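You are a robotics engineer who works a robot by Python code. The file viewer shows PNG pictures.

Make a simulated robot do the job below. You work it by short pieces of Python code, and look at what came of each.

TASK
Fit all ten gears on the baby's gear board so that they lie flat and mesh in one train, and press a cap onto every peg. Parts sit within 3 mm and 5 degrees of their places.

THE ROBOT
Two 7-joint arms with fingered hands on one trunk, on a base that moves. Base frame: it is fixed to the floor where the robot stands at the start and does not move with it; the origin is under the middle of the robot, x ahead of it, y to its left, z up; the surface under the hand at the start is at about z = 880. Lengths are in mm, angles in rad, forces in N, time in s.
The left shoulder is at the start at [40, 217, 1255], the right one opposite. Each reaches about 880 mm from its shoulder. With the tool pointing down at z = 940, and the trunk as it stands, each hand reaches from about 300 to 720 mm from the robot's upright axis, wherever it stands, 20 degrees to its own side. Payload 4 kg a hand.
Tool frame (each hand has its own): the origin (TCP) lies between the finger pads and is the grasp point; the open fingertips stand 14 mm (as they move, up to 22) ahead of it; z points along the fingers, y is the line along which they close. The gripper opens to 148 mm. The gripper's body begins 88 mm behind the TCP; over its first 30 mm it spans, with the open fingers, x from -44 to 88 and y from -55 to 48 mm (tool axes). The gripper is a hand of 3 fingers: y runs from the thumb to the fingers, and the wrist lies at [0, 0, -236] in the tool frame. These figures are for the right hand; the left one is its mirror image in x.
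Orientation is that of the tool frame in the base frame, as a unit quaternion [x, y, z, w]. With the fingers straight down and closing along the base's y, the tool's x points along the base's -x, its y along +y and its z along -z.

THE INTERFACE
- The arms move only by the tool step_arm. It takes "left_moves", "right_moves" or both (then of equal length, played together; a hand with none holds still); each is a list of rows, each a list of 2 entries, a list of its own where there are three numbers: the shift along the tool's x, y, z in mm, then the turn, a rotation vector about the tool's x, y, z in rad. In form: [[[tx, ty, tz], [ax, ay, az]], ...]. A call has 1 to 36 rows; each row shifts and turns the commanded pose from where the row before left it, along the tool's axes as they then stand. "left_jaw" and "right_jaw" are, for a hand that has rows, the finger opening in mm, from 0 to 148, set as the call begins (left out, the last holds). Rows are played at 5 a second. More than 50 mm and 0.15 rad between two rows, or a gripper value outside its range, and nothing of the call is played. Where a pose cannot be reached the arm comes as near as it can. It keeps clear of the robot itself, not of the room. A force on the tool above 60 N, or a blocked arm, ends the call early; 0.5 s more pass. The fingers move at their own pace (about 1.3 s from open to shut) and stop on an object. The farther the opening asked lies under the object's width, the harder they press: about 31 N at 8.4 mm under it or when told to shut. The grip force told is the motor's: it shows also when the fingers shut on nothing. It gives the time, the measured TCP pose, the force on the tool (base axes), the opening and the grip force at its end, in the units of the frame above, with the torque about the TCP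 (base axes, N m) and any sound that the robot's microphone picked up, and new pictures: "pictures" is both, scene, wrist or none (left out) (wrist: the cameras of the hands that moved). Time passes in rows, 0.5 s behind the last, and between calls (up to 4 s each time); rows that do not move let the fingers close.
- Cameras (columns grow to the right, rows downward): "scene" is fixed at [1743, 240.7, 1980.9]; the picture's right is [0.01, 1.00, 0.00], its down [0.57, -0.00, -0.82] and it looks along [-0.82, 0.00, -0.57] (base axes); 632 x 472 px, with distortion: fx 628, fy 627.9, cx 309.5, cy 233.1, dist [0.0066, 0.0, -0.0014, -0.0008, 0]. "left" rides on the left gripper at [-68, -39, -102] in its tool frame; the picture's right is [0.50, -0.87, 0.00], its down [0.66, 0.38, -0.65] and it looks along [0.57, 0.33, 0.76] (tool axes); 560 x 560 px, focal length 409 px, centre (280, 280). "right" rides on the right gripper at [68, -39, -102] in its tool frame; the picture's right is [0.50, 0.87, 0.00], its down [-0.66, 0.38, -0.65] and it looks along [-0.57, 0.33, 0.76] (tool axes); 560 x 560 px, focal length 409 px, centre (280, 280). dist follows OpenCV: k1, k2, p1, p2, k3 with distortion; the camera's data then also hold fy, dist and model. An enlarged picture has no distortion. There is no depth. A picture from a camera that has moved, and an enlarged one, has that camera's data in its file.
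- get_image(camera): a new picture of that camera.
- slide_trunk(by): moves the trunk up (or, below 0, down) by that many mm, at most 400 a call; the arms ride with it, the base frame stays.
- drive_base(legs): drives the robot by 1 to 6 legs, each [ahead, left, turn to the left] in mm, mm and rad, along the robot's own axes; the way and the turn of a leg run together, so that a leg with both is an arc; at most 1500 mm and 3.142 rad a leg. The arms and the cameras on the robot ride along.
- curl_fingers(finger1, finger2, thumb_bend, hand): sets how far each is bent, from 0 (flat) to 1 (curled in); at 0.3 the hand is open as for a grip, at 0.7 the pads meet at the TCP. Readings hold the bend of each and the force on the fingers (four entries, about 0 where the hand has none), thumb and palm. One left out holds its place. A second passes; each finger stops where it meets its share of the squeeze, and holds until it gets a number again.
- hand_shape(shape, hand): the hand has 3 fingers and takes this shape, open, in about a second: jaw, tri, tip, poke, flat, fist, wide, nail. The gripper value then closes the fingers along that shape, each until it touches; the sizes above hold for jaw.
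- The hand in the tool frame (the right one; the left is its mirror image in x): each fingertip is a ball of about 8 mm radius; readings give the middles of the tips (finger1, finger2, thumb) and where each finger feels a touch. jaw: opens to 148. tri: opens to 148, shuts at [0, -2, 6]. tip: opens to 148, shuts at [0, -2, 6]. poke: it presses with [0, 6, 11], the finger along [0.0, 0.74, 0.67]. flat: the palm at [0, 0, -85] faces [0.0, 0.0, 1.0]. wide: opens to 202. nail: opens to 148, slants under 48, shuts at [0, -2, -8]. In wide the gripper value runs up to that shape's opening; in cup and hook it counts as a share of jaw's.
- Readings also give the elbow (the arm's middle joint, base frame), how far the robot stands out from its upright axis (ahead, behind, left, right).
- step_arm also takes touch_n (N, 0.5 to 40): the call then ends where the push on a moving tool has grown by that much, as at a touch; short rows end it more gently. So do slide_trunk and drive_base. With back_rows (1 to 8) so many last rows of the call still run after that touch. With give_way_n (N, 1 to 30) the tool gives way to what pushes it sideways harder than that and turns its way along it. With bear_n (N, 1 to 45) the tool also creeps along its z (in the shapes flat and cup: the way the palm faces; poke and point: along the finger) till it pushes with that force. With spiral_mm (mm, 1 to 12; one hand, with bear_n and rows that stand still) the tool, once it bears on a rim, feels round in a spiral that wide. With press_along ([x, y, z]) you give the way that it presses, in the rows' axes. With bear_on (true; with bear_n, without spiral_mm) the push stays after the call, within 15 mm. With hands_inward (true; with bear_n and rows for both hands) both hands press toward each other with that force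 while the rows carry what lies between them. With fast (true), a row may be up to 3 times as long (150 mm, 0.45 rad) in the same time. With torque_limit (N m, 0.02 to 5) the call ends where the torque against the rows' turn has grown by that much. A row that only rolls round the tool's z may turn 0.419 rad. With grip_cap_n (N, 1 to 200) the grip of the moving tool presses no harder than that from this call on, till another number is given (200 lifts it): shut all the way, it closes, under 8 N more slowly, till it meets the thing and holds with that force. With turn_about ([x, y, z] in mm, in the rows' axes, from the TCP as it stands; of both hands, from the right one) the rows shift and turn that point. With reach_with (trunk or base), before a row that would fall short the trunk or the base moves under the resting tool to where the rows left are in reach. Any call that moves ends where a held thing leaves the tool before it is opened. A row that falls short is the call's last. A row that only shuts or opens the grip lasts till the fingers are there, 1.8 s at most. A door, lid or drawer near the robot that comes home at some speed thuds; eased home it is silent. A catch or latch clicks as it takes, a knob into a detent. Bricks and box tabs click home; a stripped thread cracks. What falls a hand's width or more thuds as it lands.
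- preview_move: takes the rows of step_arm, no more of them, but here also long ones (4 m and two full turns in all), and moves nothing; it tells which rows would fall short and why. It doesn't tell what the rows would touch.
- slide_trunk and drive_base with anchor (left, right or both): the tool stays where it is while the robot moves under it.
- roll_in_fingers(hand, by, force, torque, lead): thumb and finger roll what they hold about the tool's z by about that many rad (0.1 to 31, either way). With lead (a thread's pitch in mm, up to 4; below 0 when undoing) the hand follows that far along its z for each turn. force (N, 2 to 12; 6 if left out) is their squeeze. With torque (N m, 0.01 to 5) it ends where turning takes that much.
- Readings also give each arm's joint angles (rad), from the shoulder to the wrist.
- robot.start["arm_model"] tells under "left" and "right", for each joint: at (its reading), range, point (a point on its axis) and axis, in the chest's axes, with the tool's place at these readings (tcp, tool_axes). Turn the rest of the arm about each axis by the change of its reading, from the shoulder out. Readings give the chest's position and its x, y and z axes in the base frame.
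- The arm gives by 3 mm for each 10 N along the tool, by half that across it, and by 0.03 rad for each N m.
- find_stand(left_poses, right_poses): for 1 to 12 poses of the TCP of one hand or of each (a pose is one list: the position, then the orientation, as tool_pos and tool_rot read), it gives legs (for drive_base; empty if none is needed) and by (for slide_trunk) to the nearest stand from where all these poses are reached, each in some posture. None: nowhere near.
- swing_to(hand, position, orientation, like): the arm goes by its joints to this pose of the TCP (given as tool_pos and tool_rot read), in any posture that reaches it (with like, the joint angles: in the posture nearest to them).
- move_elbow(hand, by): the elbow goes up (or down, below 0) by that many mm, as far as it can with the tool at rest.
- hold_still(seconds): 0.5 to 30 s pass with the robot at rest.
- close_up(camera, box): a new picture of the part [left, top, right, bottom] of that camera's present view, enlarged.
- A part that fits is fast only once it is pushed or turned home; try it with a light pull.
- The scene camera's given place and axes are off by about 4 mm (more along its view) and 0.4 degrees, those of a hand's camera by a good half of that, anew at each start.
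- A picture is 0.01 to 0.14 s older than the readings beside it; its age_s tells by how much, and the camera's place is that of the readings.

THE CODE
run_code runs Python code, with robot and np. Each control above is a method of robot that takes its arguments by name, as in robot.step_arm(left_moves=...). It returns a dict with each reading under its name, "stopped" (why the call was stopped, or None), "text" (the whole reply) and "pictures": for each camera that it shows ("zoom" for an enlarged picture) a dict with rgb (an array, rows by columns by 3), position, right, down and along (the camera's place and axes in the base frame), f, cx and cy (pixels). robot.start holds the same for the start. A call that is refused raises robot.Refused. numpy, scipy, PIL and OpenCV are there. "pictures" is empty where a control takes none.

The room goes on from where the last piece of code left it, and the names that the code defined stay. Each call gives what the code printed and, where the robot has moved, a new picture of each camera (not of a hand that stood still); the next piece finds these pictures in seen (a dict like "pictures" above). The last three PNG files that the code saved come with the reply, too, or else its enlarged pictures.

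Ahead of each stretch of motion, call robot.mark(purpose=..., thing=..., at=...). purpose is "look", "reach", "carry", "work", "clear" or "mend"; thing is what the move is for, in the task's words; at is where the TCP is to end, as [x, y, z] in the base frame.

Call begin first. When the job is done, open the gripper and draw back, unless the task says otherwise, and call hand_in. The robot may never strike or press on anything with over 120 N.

Request:
begin()

```text
The code runs in /workdir/runs/start0.
time_s: 0.0
left_tool_pos: [411.8, 187.7, 1144.8]
left_tool_rot: [0.0, 1.0, -0.001, -0.001]
left_contact_force: [0.0, 0.5, 0.0]
left_torque: [-0.02, 0.03, 0.04]
left_opening: 148.0
left_grasp_force: 0.1
left_shape: jaw
left_bend: [0.3, 0.3, 0.3]
left_finger forces: [0.0, 0.0, 0.1, 0.0, 0.0, 0.0]
left_fingertips: [[-70.5, 41.0, 6.8], [70.7, 41.3, 6.0], [0.2, -81.4, 5.4]]
left_joint angles: [1.798, 0.757, -1.424, 2.065, -2.047, 2.183, -0.991]
left_elbow: [318.2, 445.9, 1324.4]
right_tool_pos: [443.1, -97.9, 1113.6]
right_tool_rot: [0.001, 1.0, 0.001, -0.001]
right_contact_force: [-0.3, 0.1, -1.3]
right_torque: [0.02, 0.0, 0.06]
right_opening: 148.1
right_grasp_force: 0.0
right_shape: jaw
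right_bend: [0.3, 0.3, 0.3]
right_finger forces: [0.1, 0.0, 0.0, 0.0, 0.0, 0.1]
right_fingertips: [[71.1, 41.6, 6.4], [-70.4, 40.5, 6.4], [-0.2, -81.4, 5.6]]
right_joint angles: [1.73, 0.503, -1.459, 1.918, -2.093, 2.096, 2.292]
right_elbow: [368.9, -365.3, 1310.9]
trunk travel left (down, up): [-425.0, 81.0]
robot x, y, heading: [-3.5, 2.1, -0.001]
stands out: [525.0, 276.0, 514.0, 429.0]
chest position: [6.6, 0.7, 1255.4]
chest axes: [[1.0, 0.0, -0.0046], [0.0, 1.0, -0.0004], [0.0046, 0.0004, 1.0]]
at 0 s; pictures: scene, right, left
```

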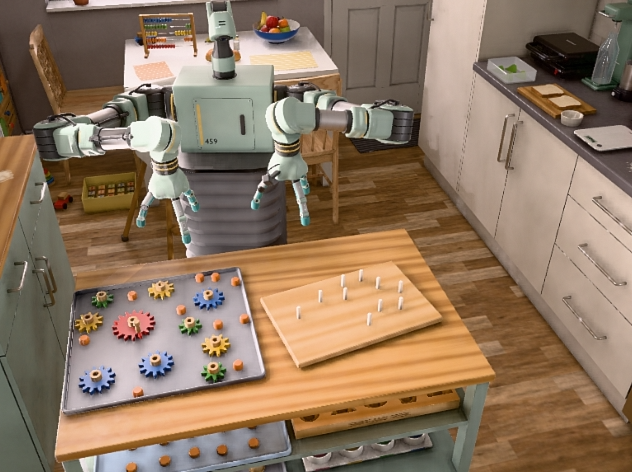

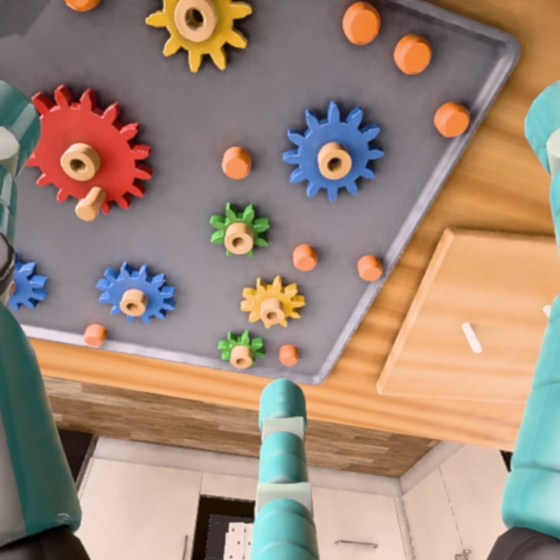

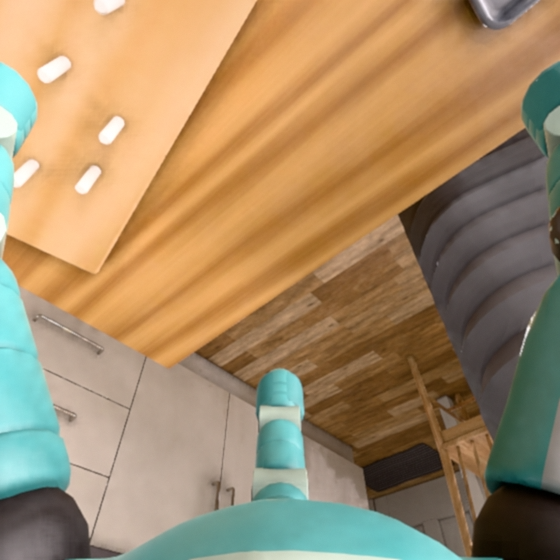

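```python
import numpy as np, json
from PIL import Image
print(robot.start.keys())
print(robot.start['arm_model'])
for k,v in robot.start['pictures'].items():
    print(k,{a:(b if a!='rgb' else b.shape) for a,b in v.items()})
z1=robot.close_up('scene',[50,255,280,425])
z2=robot.close_up('scene',[250,240,450,380])
print(z1['text'])
print({a:(b if a!='rgb' else b.shape) for a,b in z1['pictures']['zoom'].items()})
```

```text
dict_keys(['stopped', 'text', 'time_s', 'left_tool_pos', 'left_tool_rot', 'left_contact_force', 'left_torque', 'left_opening', 'left_grasp_force', 'left_shape', 'left_bend', 'left_finger forces', 'left_fingertips', 'left_joint angles', 'left_elbow', 'right_tool_pos', 'right_tool_rot', 'right_contact_force', 'right_torque', 'right_opening', 'right_grasp_force', 'right_shape', 'right_bend', 'right_finger forces', 'right_fingertips', 'right_joint angles', 'right_elbow', 'trunk travel left (down, up)', 'robot x, y, heading', 'stands out', 'chest position', 'chest axes', 'pictures', 'arm_model'])
{'left': {'at': [1.79751, 0.75695, -1.42332, 2.06403, -2.04745, 2.18393, -0.991], 'range': [[-1.15192, 2.96706], [-0.40143, 2.56563], [-2.56563, 2.56563], [0.03491, 2.51327], [-2.86234, 2.86234], [-2.86234, 2.86234], [-3.00197, 3.00197]], 'point': [[34.3, 145.9, 1.1], [34.3, 216.0, 1.1], [111.8, 291.2, 19.4], [311.6, 445.1, 71.0], [358.6, 367.9, 96.0], [399.7, 186.8, 130.8], [400.1, 186.8, 75.8]], 'axis': [[0.0, -1.0, -0.0004], [-0.2293, -0.0004, 0.9734], [-0.7076, -0.6866, -0.167], [0.325, -0.1064, -0.9397], [-0.2177, 0.9586, -0.1838], [0.4702, 0.725, 0.5033], [-0.0077, 0.0008, 1.0]], 'slides': [False, False, False, False, False, False, False], 'tcp': [401.5, 186.6, -104.9], 'tool_axes': [[-1.0, -0.0004, -0.0077], [-0.0004, 1.0, -0.0008], [0.0077, -0.0008, -1.0]]},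 'right': {'at': [1.72945, 0.50318, -1.45944, 1.91742, -2.09195, 2.09579, 2.29214], 'range': [[-1.15192, 2.96706], [-0.40143, 2.56563], [-2.56563, 2.56563], [0.03491, 2.51327], [-2.86234, 2.86234], [-2.86234, 2.86234], [-3.00197, 3.00197]], 'point': [[34.3, -147.0, 0.9], [34.3, -217.1, 0.9], [129.0, -270.0, 16.5], [363.7, -367.1, 58.4], [404.7, -284.5, 75.8], [430.0, -98.9, 100.1], [430.4, -98.8, 45.1]], 'axis': [[0.0, -1.0, -0.0004], [0.1625, 0.0004, -0.9867], [0.8644, -0.4823, 0.1421], [-0.2144, -0.0978, 0.9718], [0.1341, 0.9826, 0.1285], [-0.5671, 0.6522, -0.5031], [0.0072, 0.0019, -1.0]], 'slides': [False, False, False, False, False, False, False], 'tcp': [431.7, -98.5, -135.6], 'tool_axes': [[-1.0, 0.0019, -0.0072], [0.0018, 1.0, 0.0019], [0.0072, 0.0019, -1.0]]}}
scene {'position': array([1743. ,  240.7, 1980.9]), 'right': array([0.0051, 1.    , 0.    ]), 'down': array([ 0.5714, -0.0029, -0.8207]), 'along': array([-0.8206,  0.0042, -0.5714]), 'f': 628.0, 'cx': 309.5, 'cy': 233.1, 'fy': 627.9, 'dist': array([ 0.0066,  0.    , -0.0014, -0.0008,  0.    ]), 'model': 'radial', 'age_s': 0.025, 'rgb': (472, 632, 3)}
right {'position': array([ 373. , -136.9, 1214.6]), 'right': array([-0.4997,  0.8661,  0.0024]), 'down': array([0.6567, 0.3771, 0.6532]), 'along': array([ 0.5648,  0.328 , -0.7572]), 'f': 408.9, 'cx': 280.0, 'cy': 280.0, 'age_s': 0.045, 'rgb': (560, 560, 3)}
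left {'position': array([ 480.7,  148.4, 1247.9]), 'right': array([-0.5012, -0.8653,  0.0022]), 'down': array([-0.6538,  0.3804,  0.654 ]), 'along': array([-0.5668,  0.3264, -0.7565]), 'f': 408.9, 'cx': 280.0, 'cy': 280.0, 'age_s': 0.047, 'rgb': (560, 560, 3)}
Traceback (most recent call last):
  File "code1", line 8, in <module>
    z1=robot.close_up('scene',[50,255,280,425])
TypeError: Robot.__getattr__.<locals>.call() takes 0 positional arguments but 2 were given
at 0 s; pictures: none, as the robot has not moved
```

```python
z1=robot.close_up(camera='scene',box=[50,255,280,425])
z2=robot.close_up(camera='scene',box=[250,240,450,380])
print(z1['text'])
print({a:(b if a!='rgb' else b.shape) for a,b in z1['pictures']['zoom'].items()})
```

```text
2.75 times; it has an f, cx and cy of its own
{'position': array([1743. ,  240.7, 1980.9]), 'right': array([0.0051, 1.    , 0.    ]), 'down': array([ 0.5714, -0.0029, -0.8207]), 'along': array([-0.8206,  0.0042, -0.5714]), 'f': 1728.8, 'cx': 713.1, 'cy': -58.4, 'age_s': 0.025, 'rgb': (472, 632, 3)}
at 0 s; pictures: 002_zoom.png, 003_zoom.png
```

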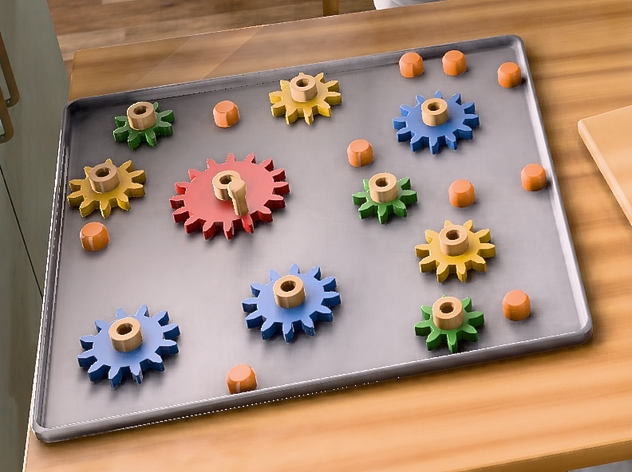

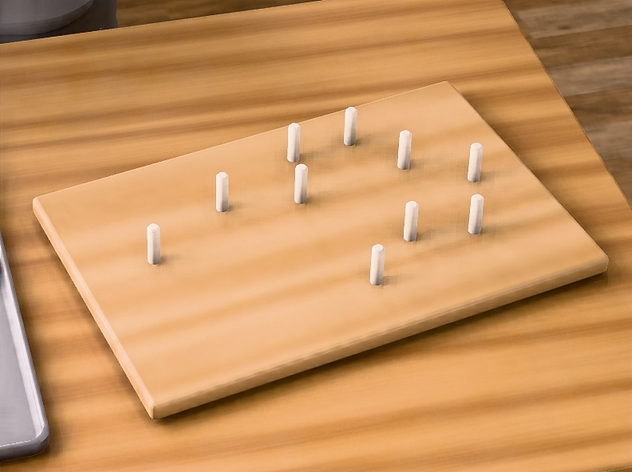

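```python
import pickle, os
Z={}
def zoom(cam,box,name=None):
    r=robot.close_up(camera=cam,box=[int(b) for b in box])
    p=r['pictures']['zoom']
    if name: Z[name]=p
    return p
a=zoom('scene',[285,262,365,322],'s_b1')
b=zoom('scene',[335,262,415,332],'s_b2')
c=zoom('left',[0,0,200,200],'l_b1')
print(os.getcwd())
for k in Z: print(k,Z[k]['f'],Z[k]['rgb'].shape)
```

```text
/workdir/runs/start0
s_b1 4935.4 (472, 632, 3)
s_b2 4233.7 (472, 632, 3)
l_b1 1144.8 (560, 560, 3)
at 0 s; pictures: 004_zoom.png, 005_zoom.png, 006_zoom.png
```

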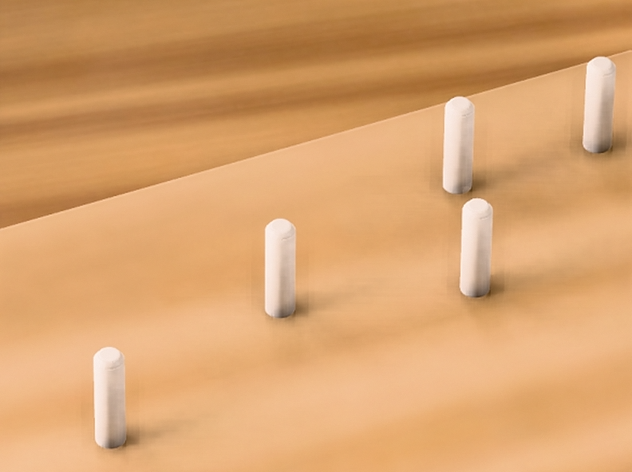

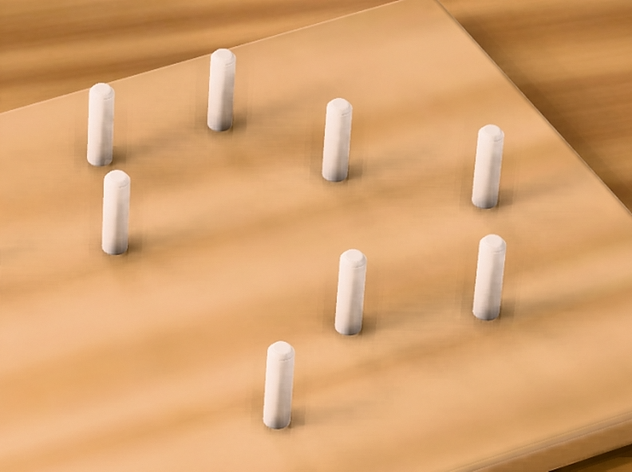

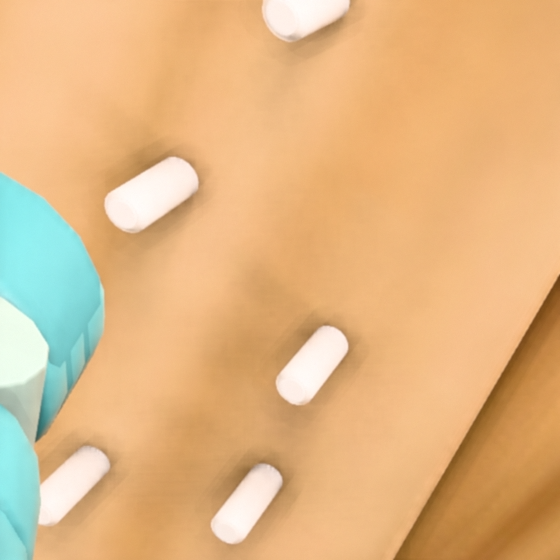

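```python
a=zoom('right',[270,90,400,220],'r_blue1')
b=zoom('right',[20,75,170,225],'r_red')
c=zoom('right',[330,0,480,150],'r_caps')
```

```text
at 0 s; pictures: 007_zoom.png, 008_zoom.png, 009_zoom.png
```

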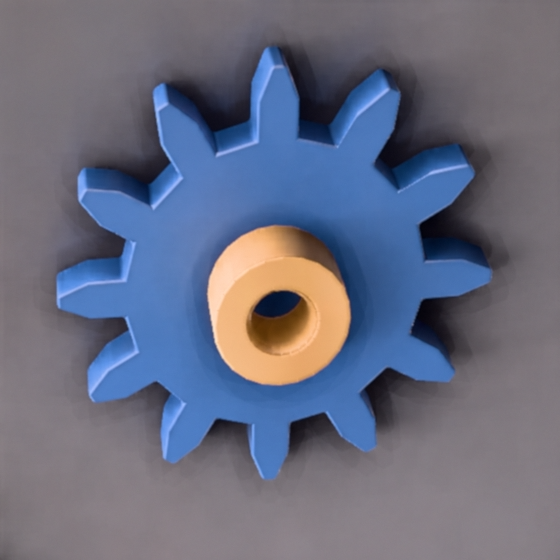

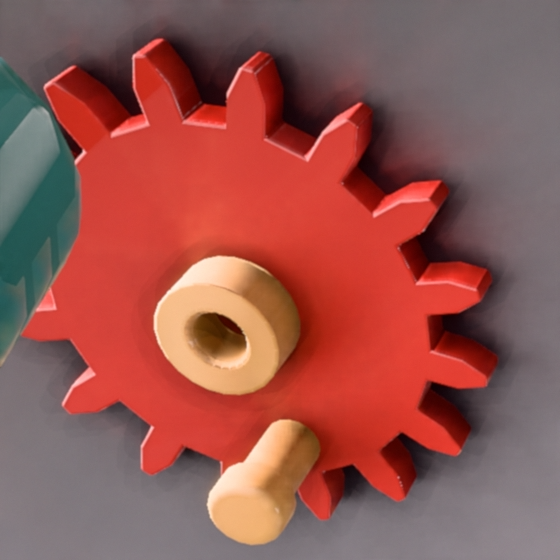

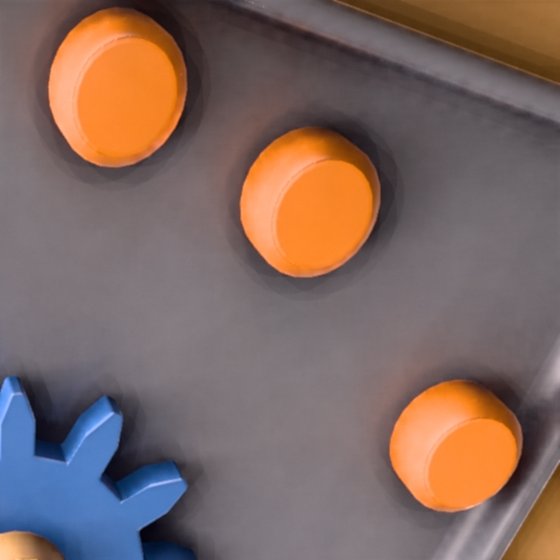

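```python
a=zoom('scene',[170,262,250,322],'s_t1')
b=zoom('scene',[170,322,250,392],'s_t2')
c=zoom('scene',[70,280,170,355],'s_t3')
```

```text
at 0 s; pictures: 010_zoom.png, 011_zoom.png, 012_zoom.png
```

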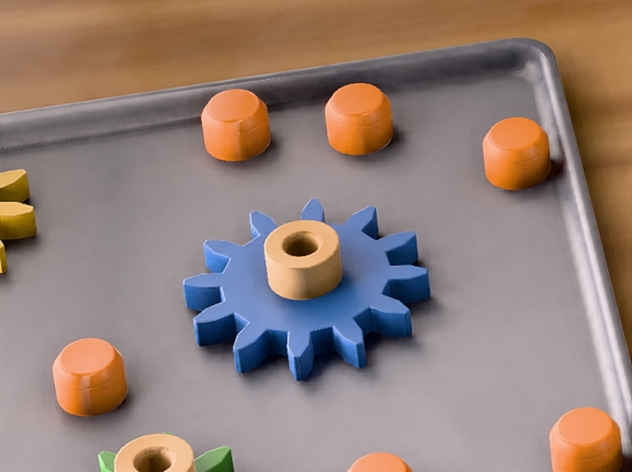

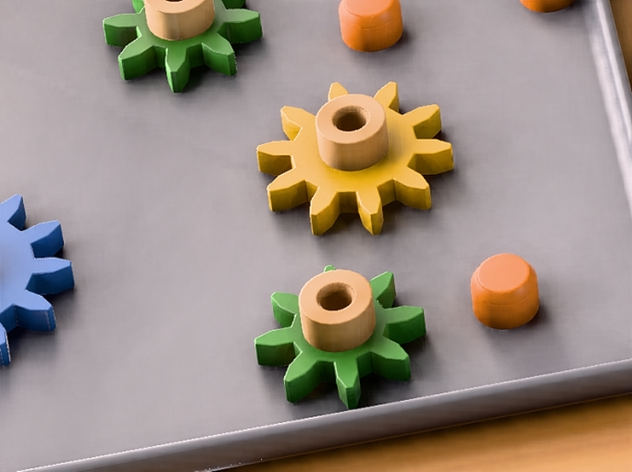

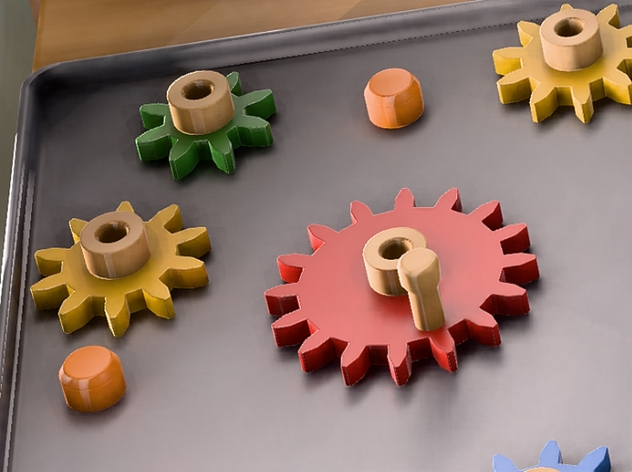

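```python
import cv2
from scipy.spatial.transform import Rotation as Rot
from scipy.optimize import least_squares
def ray(p,u,v):
    d=p['along']+p['right']*(u-p['cx'])/p['f']+p['down']*(v-p['cy'])/p.get('fy',p['f'])
    return np.array(p['position'],float), d/np.linalg.norm(d)
def onz(p,u,v,z):
    o,d=ray(p,u,v); return o+d*(z-o[2])/d[2]
def proj(p,P):
    P=np.asarray(P,float)-p['position']
    M=np.stack([p['right'],p['down'],p['along']],1)
    q=P@np.linalg.inv(M).T
    return np.stack([p['cx']+p['f']*q[...,0]/q[...,2], p['cy']+p.get('fy',p['f'])*q[...,1]/q[...,2]],-1)
def tri(obs):
    A=np.zeros((3,3));b=np.zeros(3)
    for p,u,v in obs:
        o,d=ray(p,u,v);M=np.eye(3)-np.outer(d,d);A+=M;b+=M@o
    X=np.linalg.solve(A,b)
    res=[np.linalg.norm(np.cross(X-ray(p,u,v)[0],ray(p,u,v)[1])) for p,u,v in obs]
    return X,res
np.set_printoptions(precision=1,suppress=True,linewidth=160)
pg={'A':('s_b1',(109,356),(110,439)),'B':('s_b1',(280,228),(280,309)),'C':('s_b1',(477,208),(475,288)),'D':('s_b1',(459,105),(457,185)),
'E':('s_b2',(223,56),(220,124)),'F':('s_b2',(339,106),(335,174)),'G':('s_b2',(490,132),(485,201)),'H':('s_b2',(492,242),(486,313)),'I':('s_b2',(353,257),(348,327)),'J':('s_b2',(281,349),(277,421))}
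P0={}
for k,(z,t,b) in pg.items():
    B=onz(Z[z],*b,895); 
    o,d=ray(Z[z],*t); s=((B-o)[:2]@d[:2])/(d[:2]@d[:2]); T=o+s*d
    P0[k]=B
    print(k,B,T,proj(Z['l_b1'],B),proj(Z['l_b1'],T))
ks=list(P0)
for i in ks: print(i,[ (j,round(np.linalg.norm(P0[i]-P0[j]),1)) for j in ks if j!=i and np.linalg.norm(P0[i]-P0[j])<115])
print(tri([(Z['s_t1'],301,244),(Z['r_blue1'],283,322)]))
print(tri([(Z['s_t1'],235,104),(Z['r_caps'],125,95)]))
print(tri([(Z['s_t1'],358,98),(Z['r_caps'],322,213)]))
print(tri([(Z['s_t1'],517,133),(Z['r_caps'],469,463)]))
print(tri([(Z['s_t3'],394,248),(Z['r_red'],217,339)]))
print(tri([(Z['s_t3'],418,262),(Z['r_red'],244,513)]))
```

```text
A [559.4 219.6 895. ] [559.4 219.6 930.5] [ 309.2 -405.7] [ 251.2 -430.1]
B [496.2 275.7 895. ] [496.2 275.3 930.1] [330.6  48.4] [287.9  72.4]
C [485.9 341.2 895. ] [485.9 340.7 929.7] [188.  220.6] [137.5 257. ]
D [432.  337.8 895. ] [432.  337.4 930.1] [333.5 376.2] [298.5 422.6]
E [410.3 387.6 895. ] [410.3 387.2 930. ] [270.8 505. ] [234.3 556.9]
F [442.1 431.2 895. ] [442.  430.7 929.7] [104.7 489.8] [ 56.1 540.6]
G [459. 489. 895.] [458.8 488.1 930. ] [-50.7 528.8] [-108.9  581.4]
H [525.1 481.2 895. ] [525.  480.6 930.6] [-232.2  348.7] [-314.8  394.1]
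I [532.8 427.6 895. ] [532.7 427.3 930.1] [-151.6  231.1] [-232.6  269. ]
J [584.5 396.2 895. ] [584.5 395.8 930.7] [-274.9  -25.9] [-382.3   -8.3]
A [('B', np.float64(84.5))]
B [('A', np.float64(84.5)), ('C', np.float64(66.3)), ('D', np.float64(89.3))]
C [('B', np.float64(66.3)), ('D', np.float64(54.0)), ('E', np.float64(88.7)), ('F', np.float64(100.2)), ('I', np.float64(98.4)), ('J', np.float64(113.0))]
D [('B', np.float64(89.3)), ('C', np.float64(54.0)), ('E', np.float64(54.4)), ('F', np.float64(94.0))]
E [('C', np.float64(88.7)), ('D', np.float64(54.4)), ('F', np.float64(53.9)), ('G', np.float64(112.5))]
F [('C', np.float64(100.2)), ('D', np.float64(94.0)), ('E', np.float64(53.9)), ('G', np.float64(60.2)), ('H', np.float64(96.9)), ('I', np.float64(90.8))]
G [('E', np.float64(112.5)), ('F', np.float64(60.2)), ('H', np.float64(66.6)), ('I', np.float64(96.0))]
H [('F', np.float64(96.9)), ('G', np.float64(66.6)), ('I', np.float64(54.2)), ('J', np.float64(103.7))]
I [('C', np.float64(98.4)), ('F', np.float64(90.8)), ('G', np.float64(96.0)), ('H', np.float64(54.2)), ('J', np.float64(60.5))]
J [('C', np.float64(113.0)), ('H', np.float64(103.7)), ('I', np.float64(60.5))]
(array([474.7, -22.4, 905. ]), [np.float64(2.8005222400330525), np.float64(2.8005222400330503)])
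(array([386.5, -58.8, 894. ]), [np.float64(3.855316809050398), np.float64(3.8553168090505165)])
(array([383.3, -15.3, 893.8]), [np.float64(3.2092025809330846), np.float64(3.2092025809331917)])
(array([403.7,  43.1, 894.2]), [np.float64(2.694951088121396), np.float64(2.694951088121421)])
(array([ 576.4, -199.4,  908.1]), [np.float64(4.210764805416035), np.float64(4.210764805415965)])
(array([ 603.3, -181.4,  925.4]), [np.float64(4.406787658626633), np.float64(4.406787658626672)])
at 0 s; pictures: none, as the robot has not moved
```

```python
S=robot.start['pictures']['scene']
for n,(u,v) in {'table near-right':(73,272),'table near-left':(405,229),'table far-left':(494,375),'table far-right':(55,457)}.items(): print(n,onz(S,u,v,880))
Z['s_tray']=z1['pictures']['zoom']; Z['s_board']=z2['pictures']['zoom']
for n,(u,v) in {'b1':(33,199),'b2':(447,81),'b3':(608,260),'b4':(155,406)}.items(): print(n,onz(Z['s_board'],u,v,895))
for n,(u,v) in {'t1':(66,102),'t2':(521,35),'t3':(594,332),'t4':(35,434)}.items(): print(n,onz(Z['s_tray'],u,v,892))
g0={'green_a':(141,109),'yellow_a':(303,81),'blue_a':(434,105),'yellow_b':(103,172),'red':(227,180),'green_b':(383,181),'yellow_c':(454,235),'blue_b':(289,285),'blue_c':(125,328),'green_c':(447,306)}
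for n,(u,v) in g0.items(): print(n,onz(Z['s_tray'],u,v,907))
c0=[(411,59),(454,57),(509,68),(226,107),(360,146),(461,187),(533,170),(94,229),(516,298),(241,372)]
for u,v in c0: print(onz(Z['s_tray'],u,v,898))
a=zoom('scene',[150,150,330,290],'s_body')
a=zoom('scene',[120,150,220,250],'s_rhand')
a=zoom('scene',[235,135,335,235],'s_lhand')
```

```text
table near-right [ 350.4 -418.5  880. ]
table near-left [141.3 544.7 880. ]
table far-left [739.4 673.2 880. ]
table far-right [ 954.4 -271.6  880. ]
b1 [483.4 118.2 895. ]
b2 [323.4 481.5 895. ]
b3 [560.4 584.2 895. ]
b4 [716.5 221.8 895. ]
t1 [ 449.  -382.1  892. ]
t2 [345.4  51.3 892. ]
t3 [747.4 146.7 892. ]
t4 [ 850.6 -285.2  892. ]
green_a [ 477.6 -298.8  907. ]
yellow_a [ 436.4 -152.2  907. ]
blue_a [473.1 -20.  907. ]
yellow_b [ 565.8 -310.   907. ]
red [ 577.1 -194.4  907. ]
green_b [579.1 -52.7 907. ]
yellow_c [648.4  19.8 907. ]
blue_b [ 707.2 -112.7  907. ]
blue_c [ 754.8 -238.2  907. ]
green_c [731.8  23.8 907. ]
[391.5 -54.1 898. ]
[388.5 -11.6 898. ]
[406.2  45.1 898. ]
[ 464.4 -222.2  898. ]
[521.3 -83.9 898. ]
[577.7  17.1 898. ]
[555.3  80.8 898. ]
[ 630.1 -301.5  898. ]
[714.5  79.3 898. ]
[ 794.1 -135.7  898. ]
at 0 s; pictures: 013_zoom.png, 014_zoom.png, 015_zoom.png
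```

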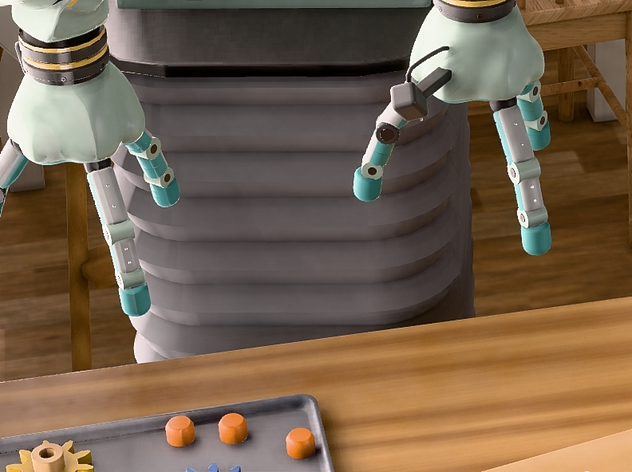

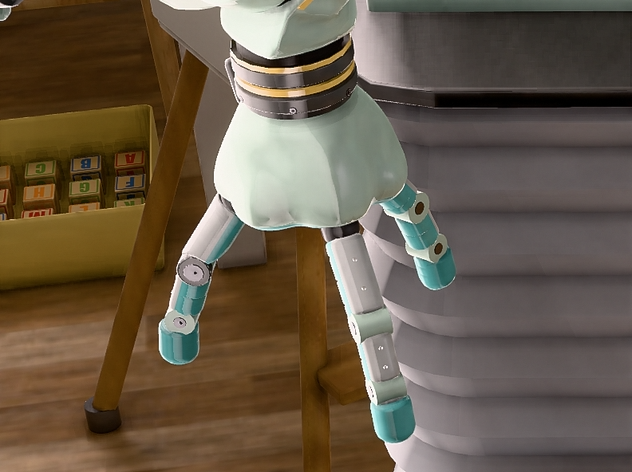

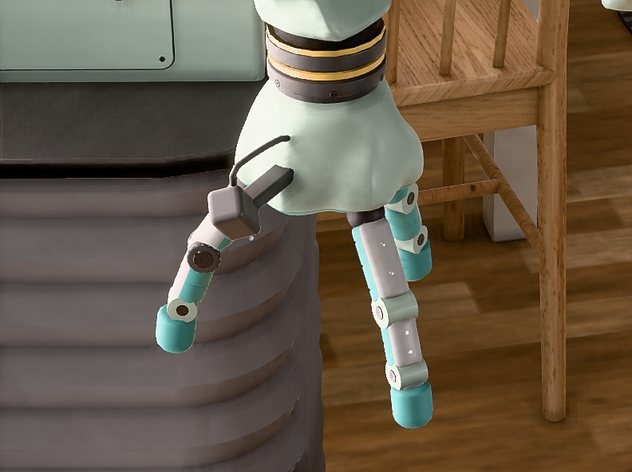

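```python
def Rdown(yaw):  # tool pointing down, yaw about base z relative to the start orientation
    return Rot.from_euler('z',yaw)*Rot.from_quat([0,1,0,0])
def pose(x,y,z,yaw=0): return [float(x),float(y),float(z)]+[float(a) for a in Rdown(yaw).as_quat()]
ext=[(794,-136),(755,-238),(566,-310),(478,-299),(388,-12),(732,24)]
pegs=[(459,489),(525,481),(584,396),(410,388),(559,220)]
for nm,kw in {'right all':dict(right_poses=[pose(x,y,905) for x,y in ext+pegs]),'left all':dict(left_poses=[pose(x,y,905) for x,y in ext+pegs]),
  'right tray':dict(right_poses=[pose(x,y,905) for x,y in ext]),
  'right tray + A B C':dict(right_poses=[pose(x,y,905) for x,y in ext+[(559,220),(496,276),(486,341)]]),
  'left board':dict(left_poses=[pose(x,y,905) for x,y in pegs])}.items():
    try: print(nm,robot.find_stand(**kw)['text'])
    except Exception as e: print(nm,e)
a=zoom('left',[340,100,560,480],'l_body')
```

```text
right all legs: None
by: None
left all legs: None
by: None
right tray legs: [[75.0, -150.0, 0.0], [0.0, 0.0, 1.047]]
by: -300.0
right tray + A B C legs: [[75.0, -225.0, 0.0], [0.0, 0.0, 1.571]]
by: -300.0
left board legs: [[75.0, 0.0, 0.0]]
by: -200.0
at 0 s; pictures: scene, 021_zoom.png
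```

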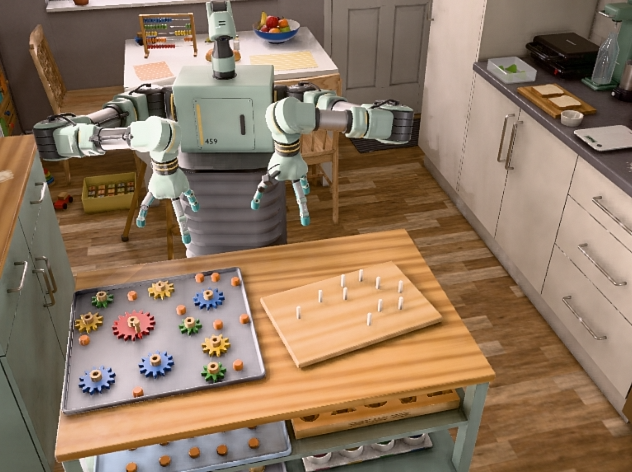

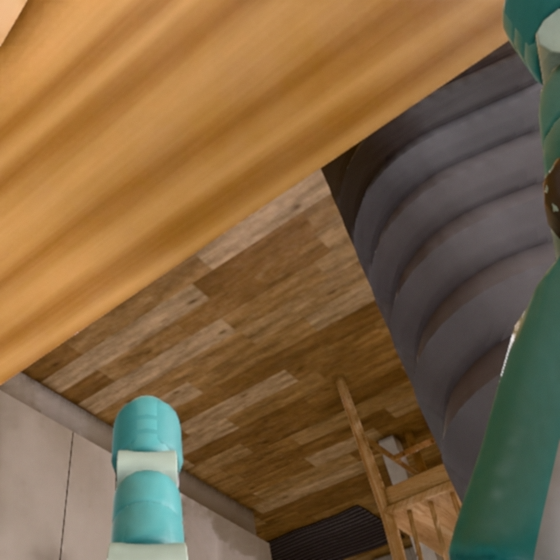

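```python
AM=robot.start['arm_model']
def fk(side,q,allpts=False):
    m=AM[side]; R=np.eye(3); t=np.zeros(3); pts=[];axs=[]
    for i in range(7):
        p=R@np.array(m['point'][i])+t; a=R@np.array(m['axis'][i]); a/=np.linalg.norm(a)
        pts.append(p);axs.append(a)
        Ri=Rot.from_rotvec(a*(q[i]-m['at'][i])).as_matrix()
        R=Ri@R; t=Ri@(t-p)+p
    P=R@np.array(m['tcp'])+t; Rt=R@np.array(m['tool_axes']).T
    if allpts: return P,Rt,np.array(pts),np.array(axs)
    return P,Rt
for side in ['left','right']:
    m=AM[side]
    for e in [0.035,0.2,0.4,0.6,0.8,1.0]:
        q=np.array(m['at']);q[3]=e
        P,Rt,pts,axs=fk(side,q,True)
        print(side,e,np.linalg.norm(pts[5]-pts[1]).round(1),end='; ')
    print()
def rel_rows(p0,R0,p1,R1):
    return [list(map(float,R0.inv().apply(np.array(p1)-p0))),list(map(float,(R0.inv()*R1).as_rotvec()))]
st=robot.start
for side,tg in [('right',(650,-217,905)),('right',(680,-217,1000)),('right',(500,150,930)),('right',(430,250,930)),('left',(436,-152,905)),('left',(579,-53,905)),('left',(525,481,930))]:
    p0=np.array(st[side+'_tool_pos']);R0=Rot.from_quat(st[side+'_tool_rot'])
    r=robot.preview_move(**{side+'_moves':[rel_rows(p0,R0,tg,Rdown(0))]})
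    print(side,tg,r['text'])
```

```text
left 0.035 643.9; left 0.2 645.8; left 0.4 642.3; left 0.6 632.5; left 0.8 616.6; left 1.0 594.6; 
right 0.035 644.0; right 0.2 645.9; right 0.4 642.4; right 0.6 632.6; right 0.8 616.6; right 1.0 594.6; 
right (650, -217, 905) every row is in reach
right fingertips at the last pose, as now bent (base frame): [[577.0, -176.0, 901.0], [719.0, -176.0, 901.0], [648.0, -299.0, 901.0]]
right (680, -217, 1000) every row is in reach
right fingertips at the last pose, as now bent (base frame): [[607.0, -176.0, 996.0], [749.0, -176.0, 996.0], [678.0, -299.0, 996.0]]
right (500, 150, 930) every row is in reach
right fingertips at the last pose, as now bent (base frame): [[427.0, 191.0, 925.0], [569.0, 191.0, 925.0], [498.0, 68.0, 925.0]]
right (430, 250, 930) right hand would fall short: row 1 (row 1: the arm would meet the other arm; short by 185.0 mm and 0.0 rad; no clear posture reaches the last pose from here; it does with the base 141.0 mm ahead and 141.0 to the left; it does with the tool turned by [0.367, -0.367, 0.0] rad about the base axes; with reach_with the robot looks for a place from which the rows are in reach)
right fingertips at the last pose, as now bent (base frame): [[357.0, 291.0, 925.0], [499.0, 291.0, 925.0], [428.0, 168.0, 925.0]]
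left (436, -152, 905) left hand would fall short: row 1 (row 1: the arm would meet the other arm; short by 178.0 mm and 0.0 rad; no clear posture reaches the last pose from here; it does with the base -141.0 mm ahead and -141.0 to the left; it does with the tool turned by [-0.262, 0.0, 0.0] rad about the base axes; with reach_with the robot looks for a place from which the rows are in reach)
left fingertips at the last pose, as now bent (base frame): [[506.0, -111.0, 900.0], [364.0, -111.0, 900.0], [435.0, -234.0, 900.0]]
left (579, -53, 905) every row is in reach
left fingertips at the last pose, as now bent (base frame): [[649.0, -12.0, 900.0], [507.0, -12.0, 900.0], [578.0, -135.0, 900.0]]
left (525, 481, 930) every row is in reach
left fingertips at the last pose, as now bent (base frame): [[595.0, 522.0, 926.0], [453.0, 522.0, 925.0], [524.0, 399.0, 925.0]]
at 0 s; pictures: scene
```

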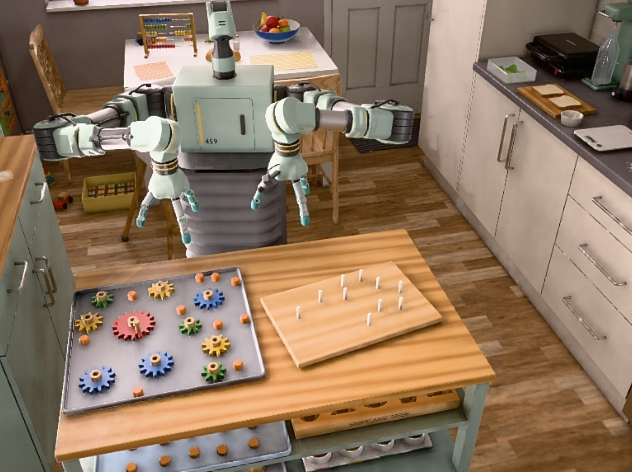

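```python
import time
def fs(nm,**kw):
    t=time.time()
    try: print(nm,robot.find_stand(**kw)['text'].replace('\n',' '),round(time.time()-t,1))
    except Exception as e: print(nm,e)
for x in [700,740,780,820,860,900,950,1000,1050]:
    fs(f'R {x}',right_poses=[pose(x,-136,905)])
for x in [700,740,780,820,860]:
    fs(f'RL {x}',right_poses=[pose(x,-217,905)],left_poses=[pose(x,217,905)])
```

```text
R 700 legs: [[75.0, 0.0, 0.0], [0.0, 0.0, 0.524]] by: -200.0 1.2
R 740 legs: [[75.0, 0.0, 0.0], [0.0, 0.0, 0.524]] by: -200.0 1.3
R 780 legs: [[75.0, -75.0, 0.0], [0.0, 0.0, 1.047]] by: -200.0 1.5
R 820 legs: [[75.0, -75.0, 0.0], [0.0, 0.0, 1.047]] by: -200.0 1.1
R 860 legs: [[1125.0, 300.0, 0.0]] by: 0.0 1.2
R 900 legs: [[1125.0, 300.0, 0.0]] by: 0.0 1.1
R 950 legs: [[1125.0, 300.0, 0.0]] by: 0.0 1.2
R 1000 legs: [[1125.0, 300.0, 0.0]] by: 0.0 1.3
R 1050 legs: [[1125.0, 300.0, 0.0]] by: 0.0 1.0
RL 700 legs: [[150.0, -150.0, 0.0], [0.0, 0.0, 0.262]] by: -200.0 1.2
RL 740 legs: [[1200.0, 0.0, 0.0]] by: 0.0 1.1
RL 780 legs: [[1125.0, 300.0, 0.0]] by: 0.0 1.3
RL 820 legs: [[1125.0, 300.0, 0.0]] by: 0.0 1.2
RL 860 legs: [[1125.0, 300.0, 0.0]] by: 0.0 1.1
at 0 s; pictures: scene
```

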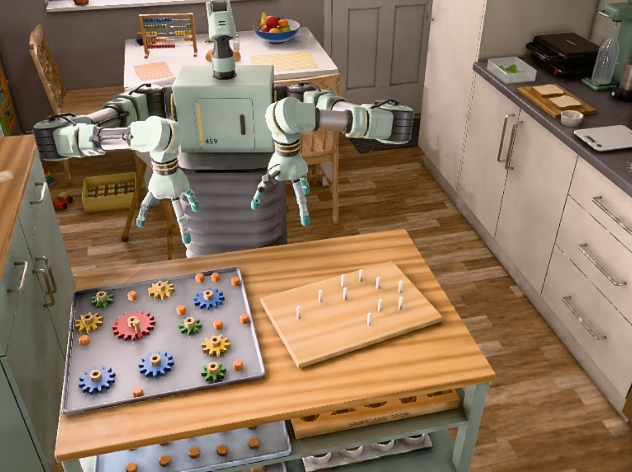

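```python
far=[(794,-136),(755,-238),(566,-310),(478,-299),(630,-301),(732,24)]
for yaw in [0,0.5,1.0]:
    fs(f'far+pegs {yaw}',right_poses=[pose(x,y,905,yaw) for x,y in far]+[pose(x,y,930,yaw) for x,y in pegs])
    fs(f'gears+pegs {yaw}',right_poses=[pose(x,y,905,yaw) for x,y in far[1:4]+[(732,24),(436,-152),(473,-20)]]+[pose(x,y,930,yaw) for x,y in pegs])
# trunk outline
L0=robot.start['pictures']['left']
for u,v in [(400,214),(420,280),(450,370),(470,450)]:
    o,d=ray(L0,u,v); 
    n=np.array([-d[1],d[0]]);n/=np.linalg.norm(n)
    print('left silhouette line normal',n.round(3).tolist(),'offset',(n@o[:2]).round(1), 'z at x=0',(o+d*(0-o[0])/d[0]).round())
for u,v in [(135,350),(130,230),(472,300),(470,150)]:
    o,d=ray(Z['s_body'],u,v); print((o+d*(0-o[0])/d[0]).round(),(o+d*(50-o[0])/d[0]).round())
```

```text
far+pegs 0 legs: [[75.0, -75.0, 0.0], [0.0, 0.0, 1.571]] by: -100.0 0.5
gears+pegs 0 legs: [[0.0, 0.0, 1.571]] by: -200.0 0.4
far+pegs 0.5 legs: [[75.0, -75.0, 0.0], [0.0, 0.0, 1.571]] by: -100.0 0.5
gears+pegs 0.5 legs: [[0.0, 0.0, 1.571]] by: -200.0 0.5
far+pegs 1.0 legs: [[75.0, -75.0, 0.0], [0.0, 0.0, 1.571]] by: -100.0 0.5
gears+pegs 1.0 legs: [[0.0, 0.0, 1.571]] by: -200.0 0.4
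left silhouette line normal [-0.018, -1.0] offset -157.1 z at x=0 [  0. 157. 567.]
left silhouette line normal [-0.041, -0.999] offset -167.9 z at x=0 [  0. 168. 756.]
left silhouette line normal [-0.055, -0.999] offset -174.5 z at x=0 [  0. 175. 928.]
left silhouette line normal [-0.077, -0.997] offset -184.9 z at x=0 [   0.  185. 1031.]
[   0. -176.  682.] [  50. -164.  719.]
[   0. -164.  829.] [  50. -153.  862.]
[  0. 171. 743.] [ 50. 173. 779.]
[  0. 173. 920.] [ 50. 175. 950.]
at 0 s; pictures: scene
```

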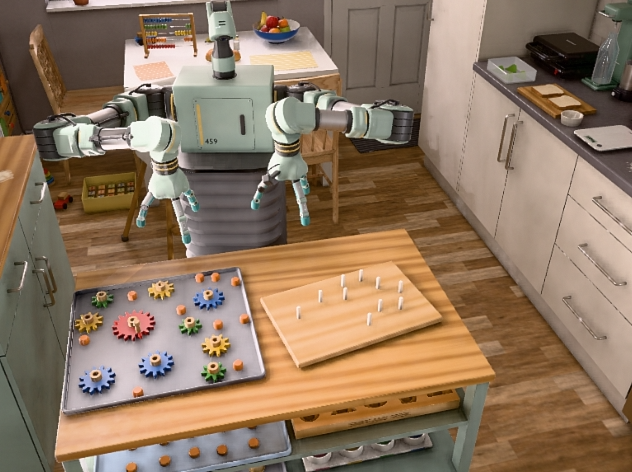

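```python
G0={n:onz(Z['s_tray'],u,v,907)[:2] for n,(u,v) in g0.items()}
C0=[onz(Z['s_tray'],u,v,898)[:2] for u,v in c0]
q=np.array(AM['right']['at'])
for e in [2.0,2.2,2.35,2.513]:
    q[3]=e;P,Rt,pts,axs=fk('right',q,True);print(e,np.linalg.norm(pts[5]-pts[1]).round(1))
tg=[(n,np.r_[p,905]) for n,p in G0.items()]+[(f'c{i}',np.r_[p,897]) for i,p in enumerate(C0)]+[(k,np.r_[p[:2],925]) for k,p in P0.items()]
def shoulder(x,y,th,h): return np.array([x+41*np.cos(th)+217*np.sin(th),y+41*np.sin(th)-217*np.cos(th),1255+h])
res=[]
for th in np.radians([20,30,40,50,60,70,80,90]):
    best=None
    for x in range(-80,101,10):
        for y in range(-100,201,10):
            u=x*.977+y*.213
            tr=th-np.radians(12.3)
            ext_=30*np.cos(tr)+95*np.sin(tr)+90   # rough trunk reach toward the table
            if 253-u-ext_<30: continue
            for h in [0,40,80]:
                s=shoulder(x,y,th,h)
                d=np.array([np.linalg.norm(p+[0,0,236]-s) for n,p in tg])
                dn=np.array([np.linalg.norm(p+[0,0,236+50]-s) for n,p in tg])
                sc=min((640-d.max())*2,(np.sort(dn)[3]-260))
                if best is None or sc>best[0]: best=(sc,x,y,h,d.max(),tg[d.argmax()][0],np.sort(dn)[:5].round(),[tg[i][0] for i in np.argsort(dn)[:5]])
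    print(round(np.degrees(th)),best)
```

```text
2.0 404.7
2.2 353.9
2.35 313.9
2.513 269.1
20 (np.float64(-8.547050963528136), 60, 140, 0, np.float64(644.2735254817641), 'H', array([230., 231., 262., 290., 309.]), ['c0', 'c1', 'c2', 'yellow_a', 'blue_a'])
30 (np.float64(20.259013079535634), 40, 130, 0, np.float64(629.8704934602322), 'c9', array([218., 220., 248., 285., 297.]), ['c1', 'c0', 'c2', 'yellow_a', 'blue_a'])
40 (np.float64(28.545428892325162), 30, 120, 40, np.float64(625.7272855538374), 'c9', array([219., 224., 243., 289., 291.]), ['c1', 'c0', 'c2', 'yellow_a', 'blue_a'])
50 (np.float64(30.156784967833346), 20, 80, 80, np.float64(624.9216075160833), 'c9', array([233., 236., 257., 294., 298.]), ['c1', 'c0', 'c2', 'yellow_a', 'blue_a'])
60 (np.float64(32.64445489465254), 10, 60, 80, np.float64(622.2865069504386), 'c9', array([228., 234., 248., 293., 296.]), ['c1', 'c0', 'c2', 'blue_a', 'yellow_a'])
70 (np.float64(33.020516594689354), 0, 20, 80, np.float64(622.2152693933888), 'c9', array([229., 234., 250., 293., 295.]), ['c1', 'c0', 'c2', 'blue_a', 'yellow_a'])
80 (np.float64(31.360581710283782), 0, 0, 80, np.float64(623.3646558385265), 'c9', array([227., 236., 243., 291., 302.]), ['c1', 'c0', 'c2', 'blue_a', 'yellow_a'])
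90 (np.float64(33.806681281697934), 0, -60, 80, np.float64(622.4535328206306), 'c9', array([229., 234., 251., 294., 294.]), ['c1', 'c0', 'c2', 'blue_a', 'yellow_a'])
at 0 s; pictures: none, as the robot has not moved
```

```python
def rectify(p,c,z,half=60,res=0.15):
    n=int(2*half/res)
    xs=c[0]+(np.arange(n)-n/2)*res; ys=c[1]+(np.arange(n)-n/2)*res
    X,Y=np.meshgrid(xs,ys,indexing='ij')   # rows: +x down, cols: +y right (as the scene camera sees it)
    uv=proj(p,np.stack([X,Y,np.full_like(X,z)],-1)).astype(np.float32)
    return cv2.remap(p['rgb'],uv[...,0],uv[...,1],cv2.INTER_CUBIC)
for k in ['right','left']:
    r=robot.get_image(camera=k); p=r['pictures'][k]; print(k,p['position'].tolist(),p['right'].tolist(),p['down'].tolist(),p['along'].tolist())
    Rt=Rot.from_quat(st[k+'_tool_rot']); print(Rt.inv().apply(p['position']-np.array(st[k+'_tool_pos'])).round(2).tolist(), Rt.inv().apply(p['along']).round(4).tolist())
print(st['right_tool_pos'],st['right_tool_rot'])
p=Z['r_blue1']; c=onz(p,274,278,891)
im=rectify(p,c,891,48,0.12)
for r_ in [28.5,36,42]: cv2.circle(im,(400,400),int(r_/0.12),(255,255,255),1)
Image.fromarray(im).save('a.png')
p=Z['r_red']; c=onz(p,252,285,891)
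im=rectify(p,c,891,60,0.15)
for r_ in [40.5,48,54]: cv2.circle(im,(400,400),int(r_/0.15),(255,255,255),1)
Image.fromarray(im).save('b.png')
```

```text
right [373.0, -136.9, 1214.6] [-0.4997, 0.8661, 0.0024] [0.6567, 0.3771, 0.6532] [0.5648, 0.328, -0.7572]
[70.22, -38.94, -100.94] [-0.5657, 0.3276, 0.7567]
left [480.7, 148.4, 1247.9] [-0.5012, -0.8653, 0.0022] [-0.6538, 0.3804, 0.654] [-0.5668, 0.3264, -0.7565]
[-68.69, -39.51, -103.16] [0.5653, 0.3279, 0.757]
[443.1, -97.9, 1113.6] [0.001, 1.0, 0.001, -0.001]
at 0 s; pictures: a.png, b.png
```

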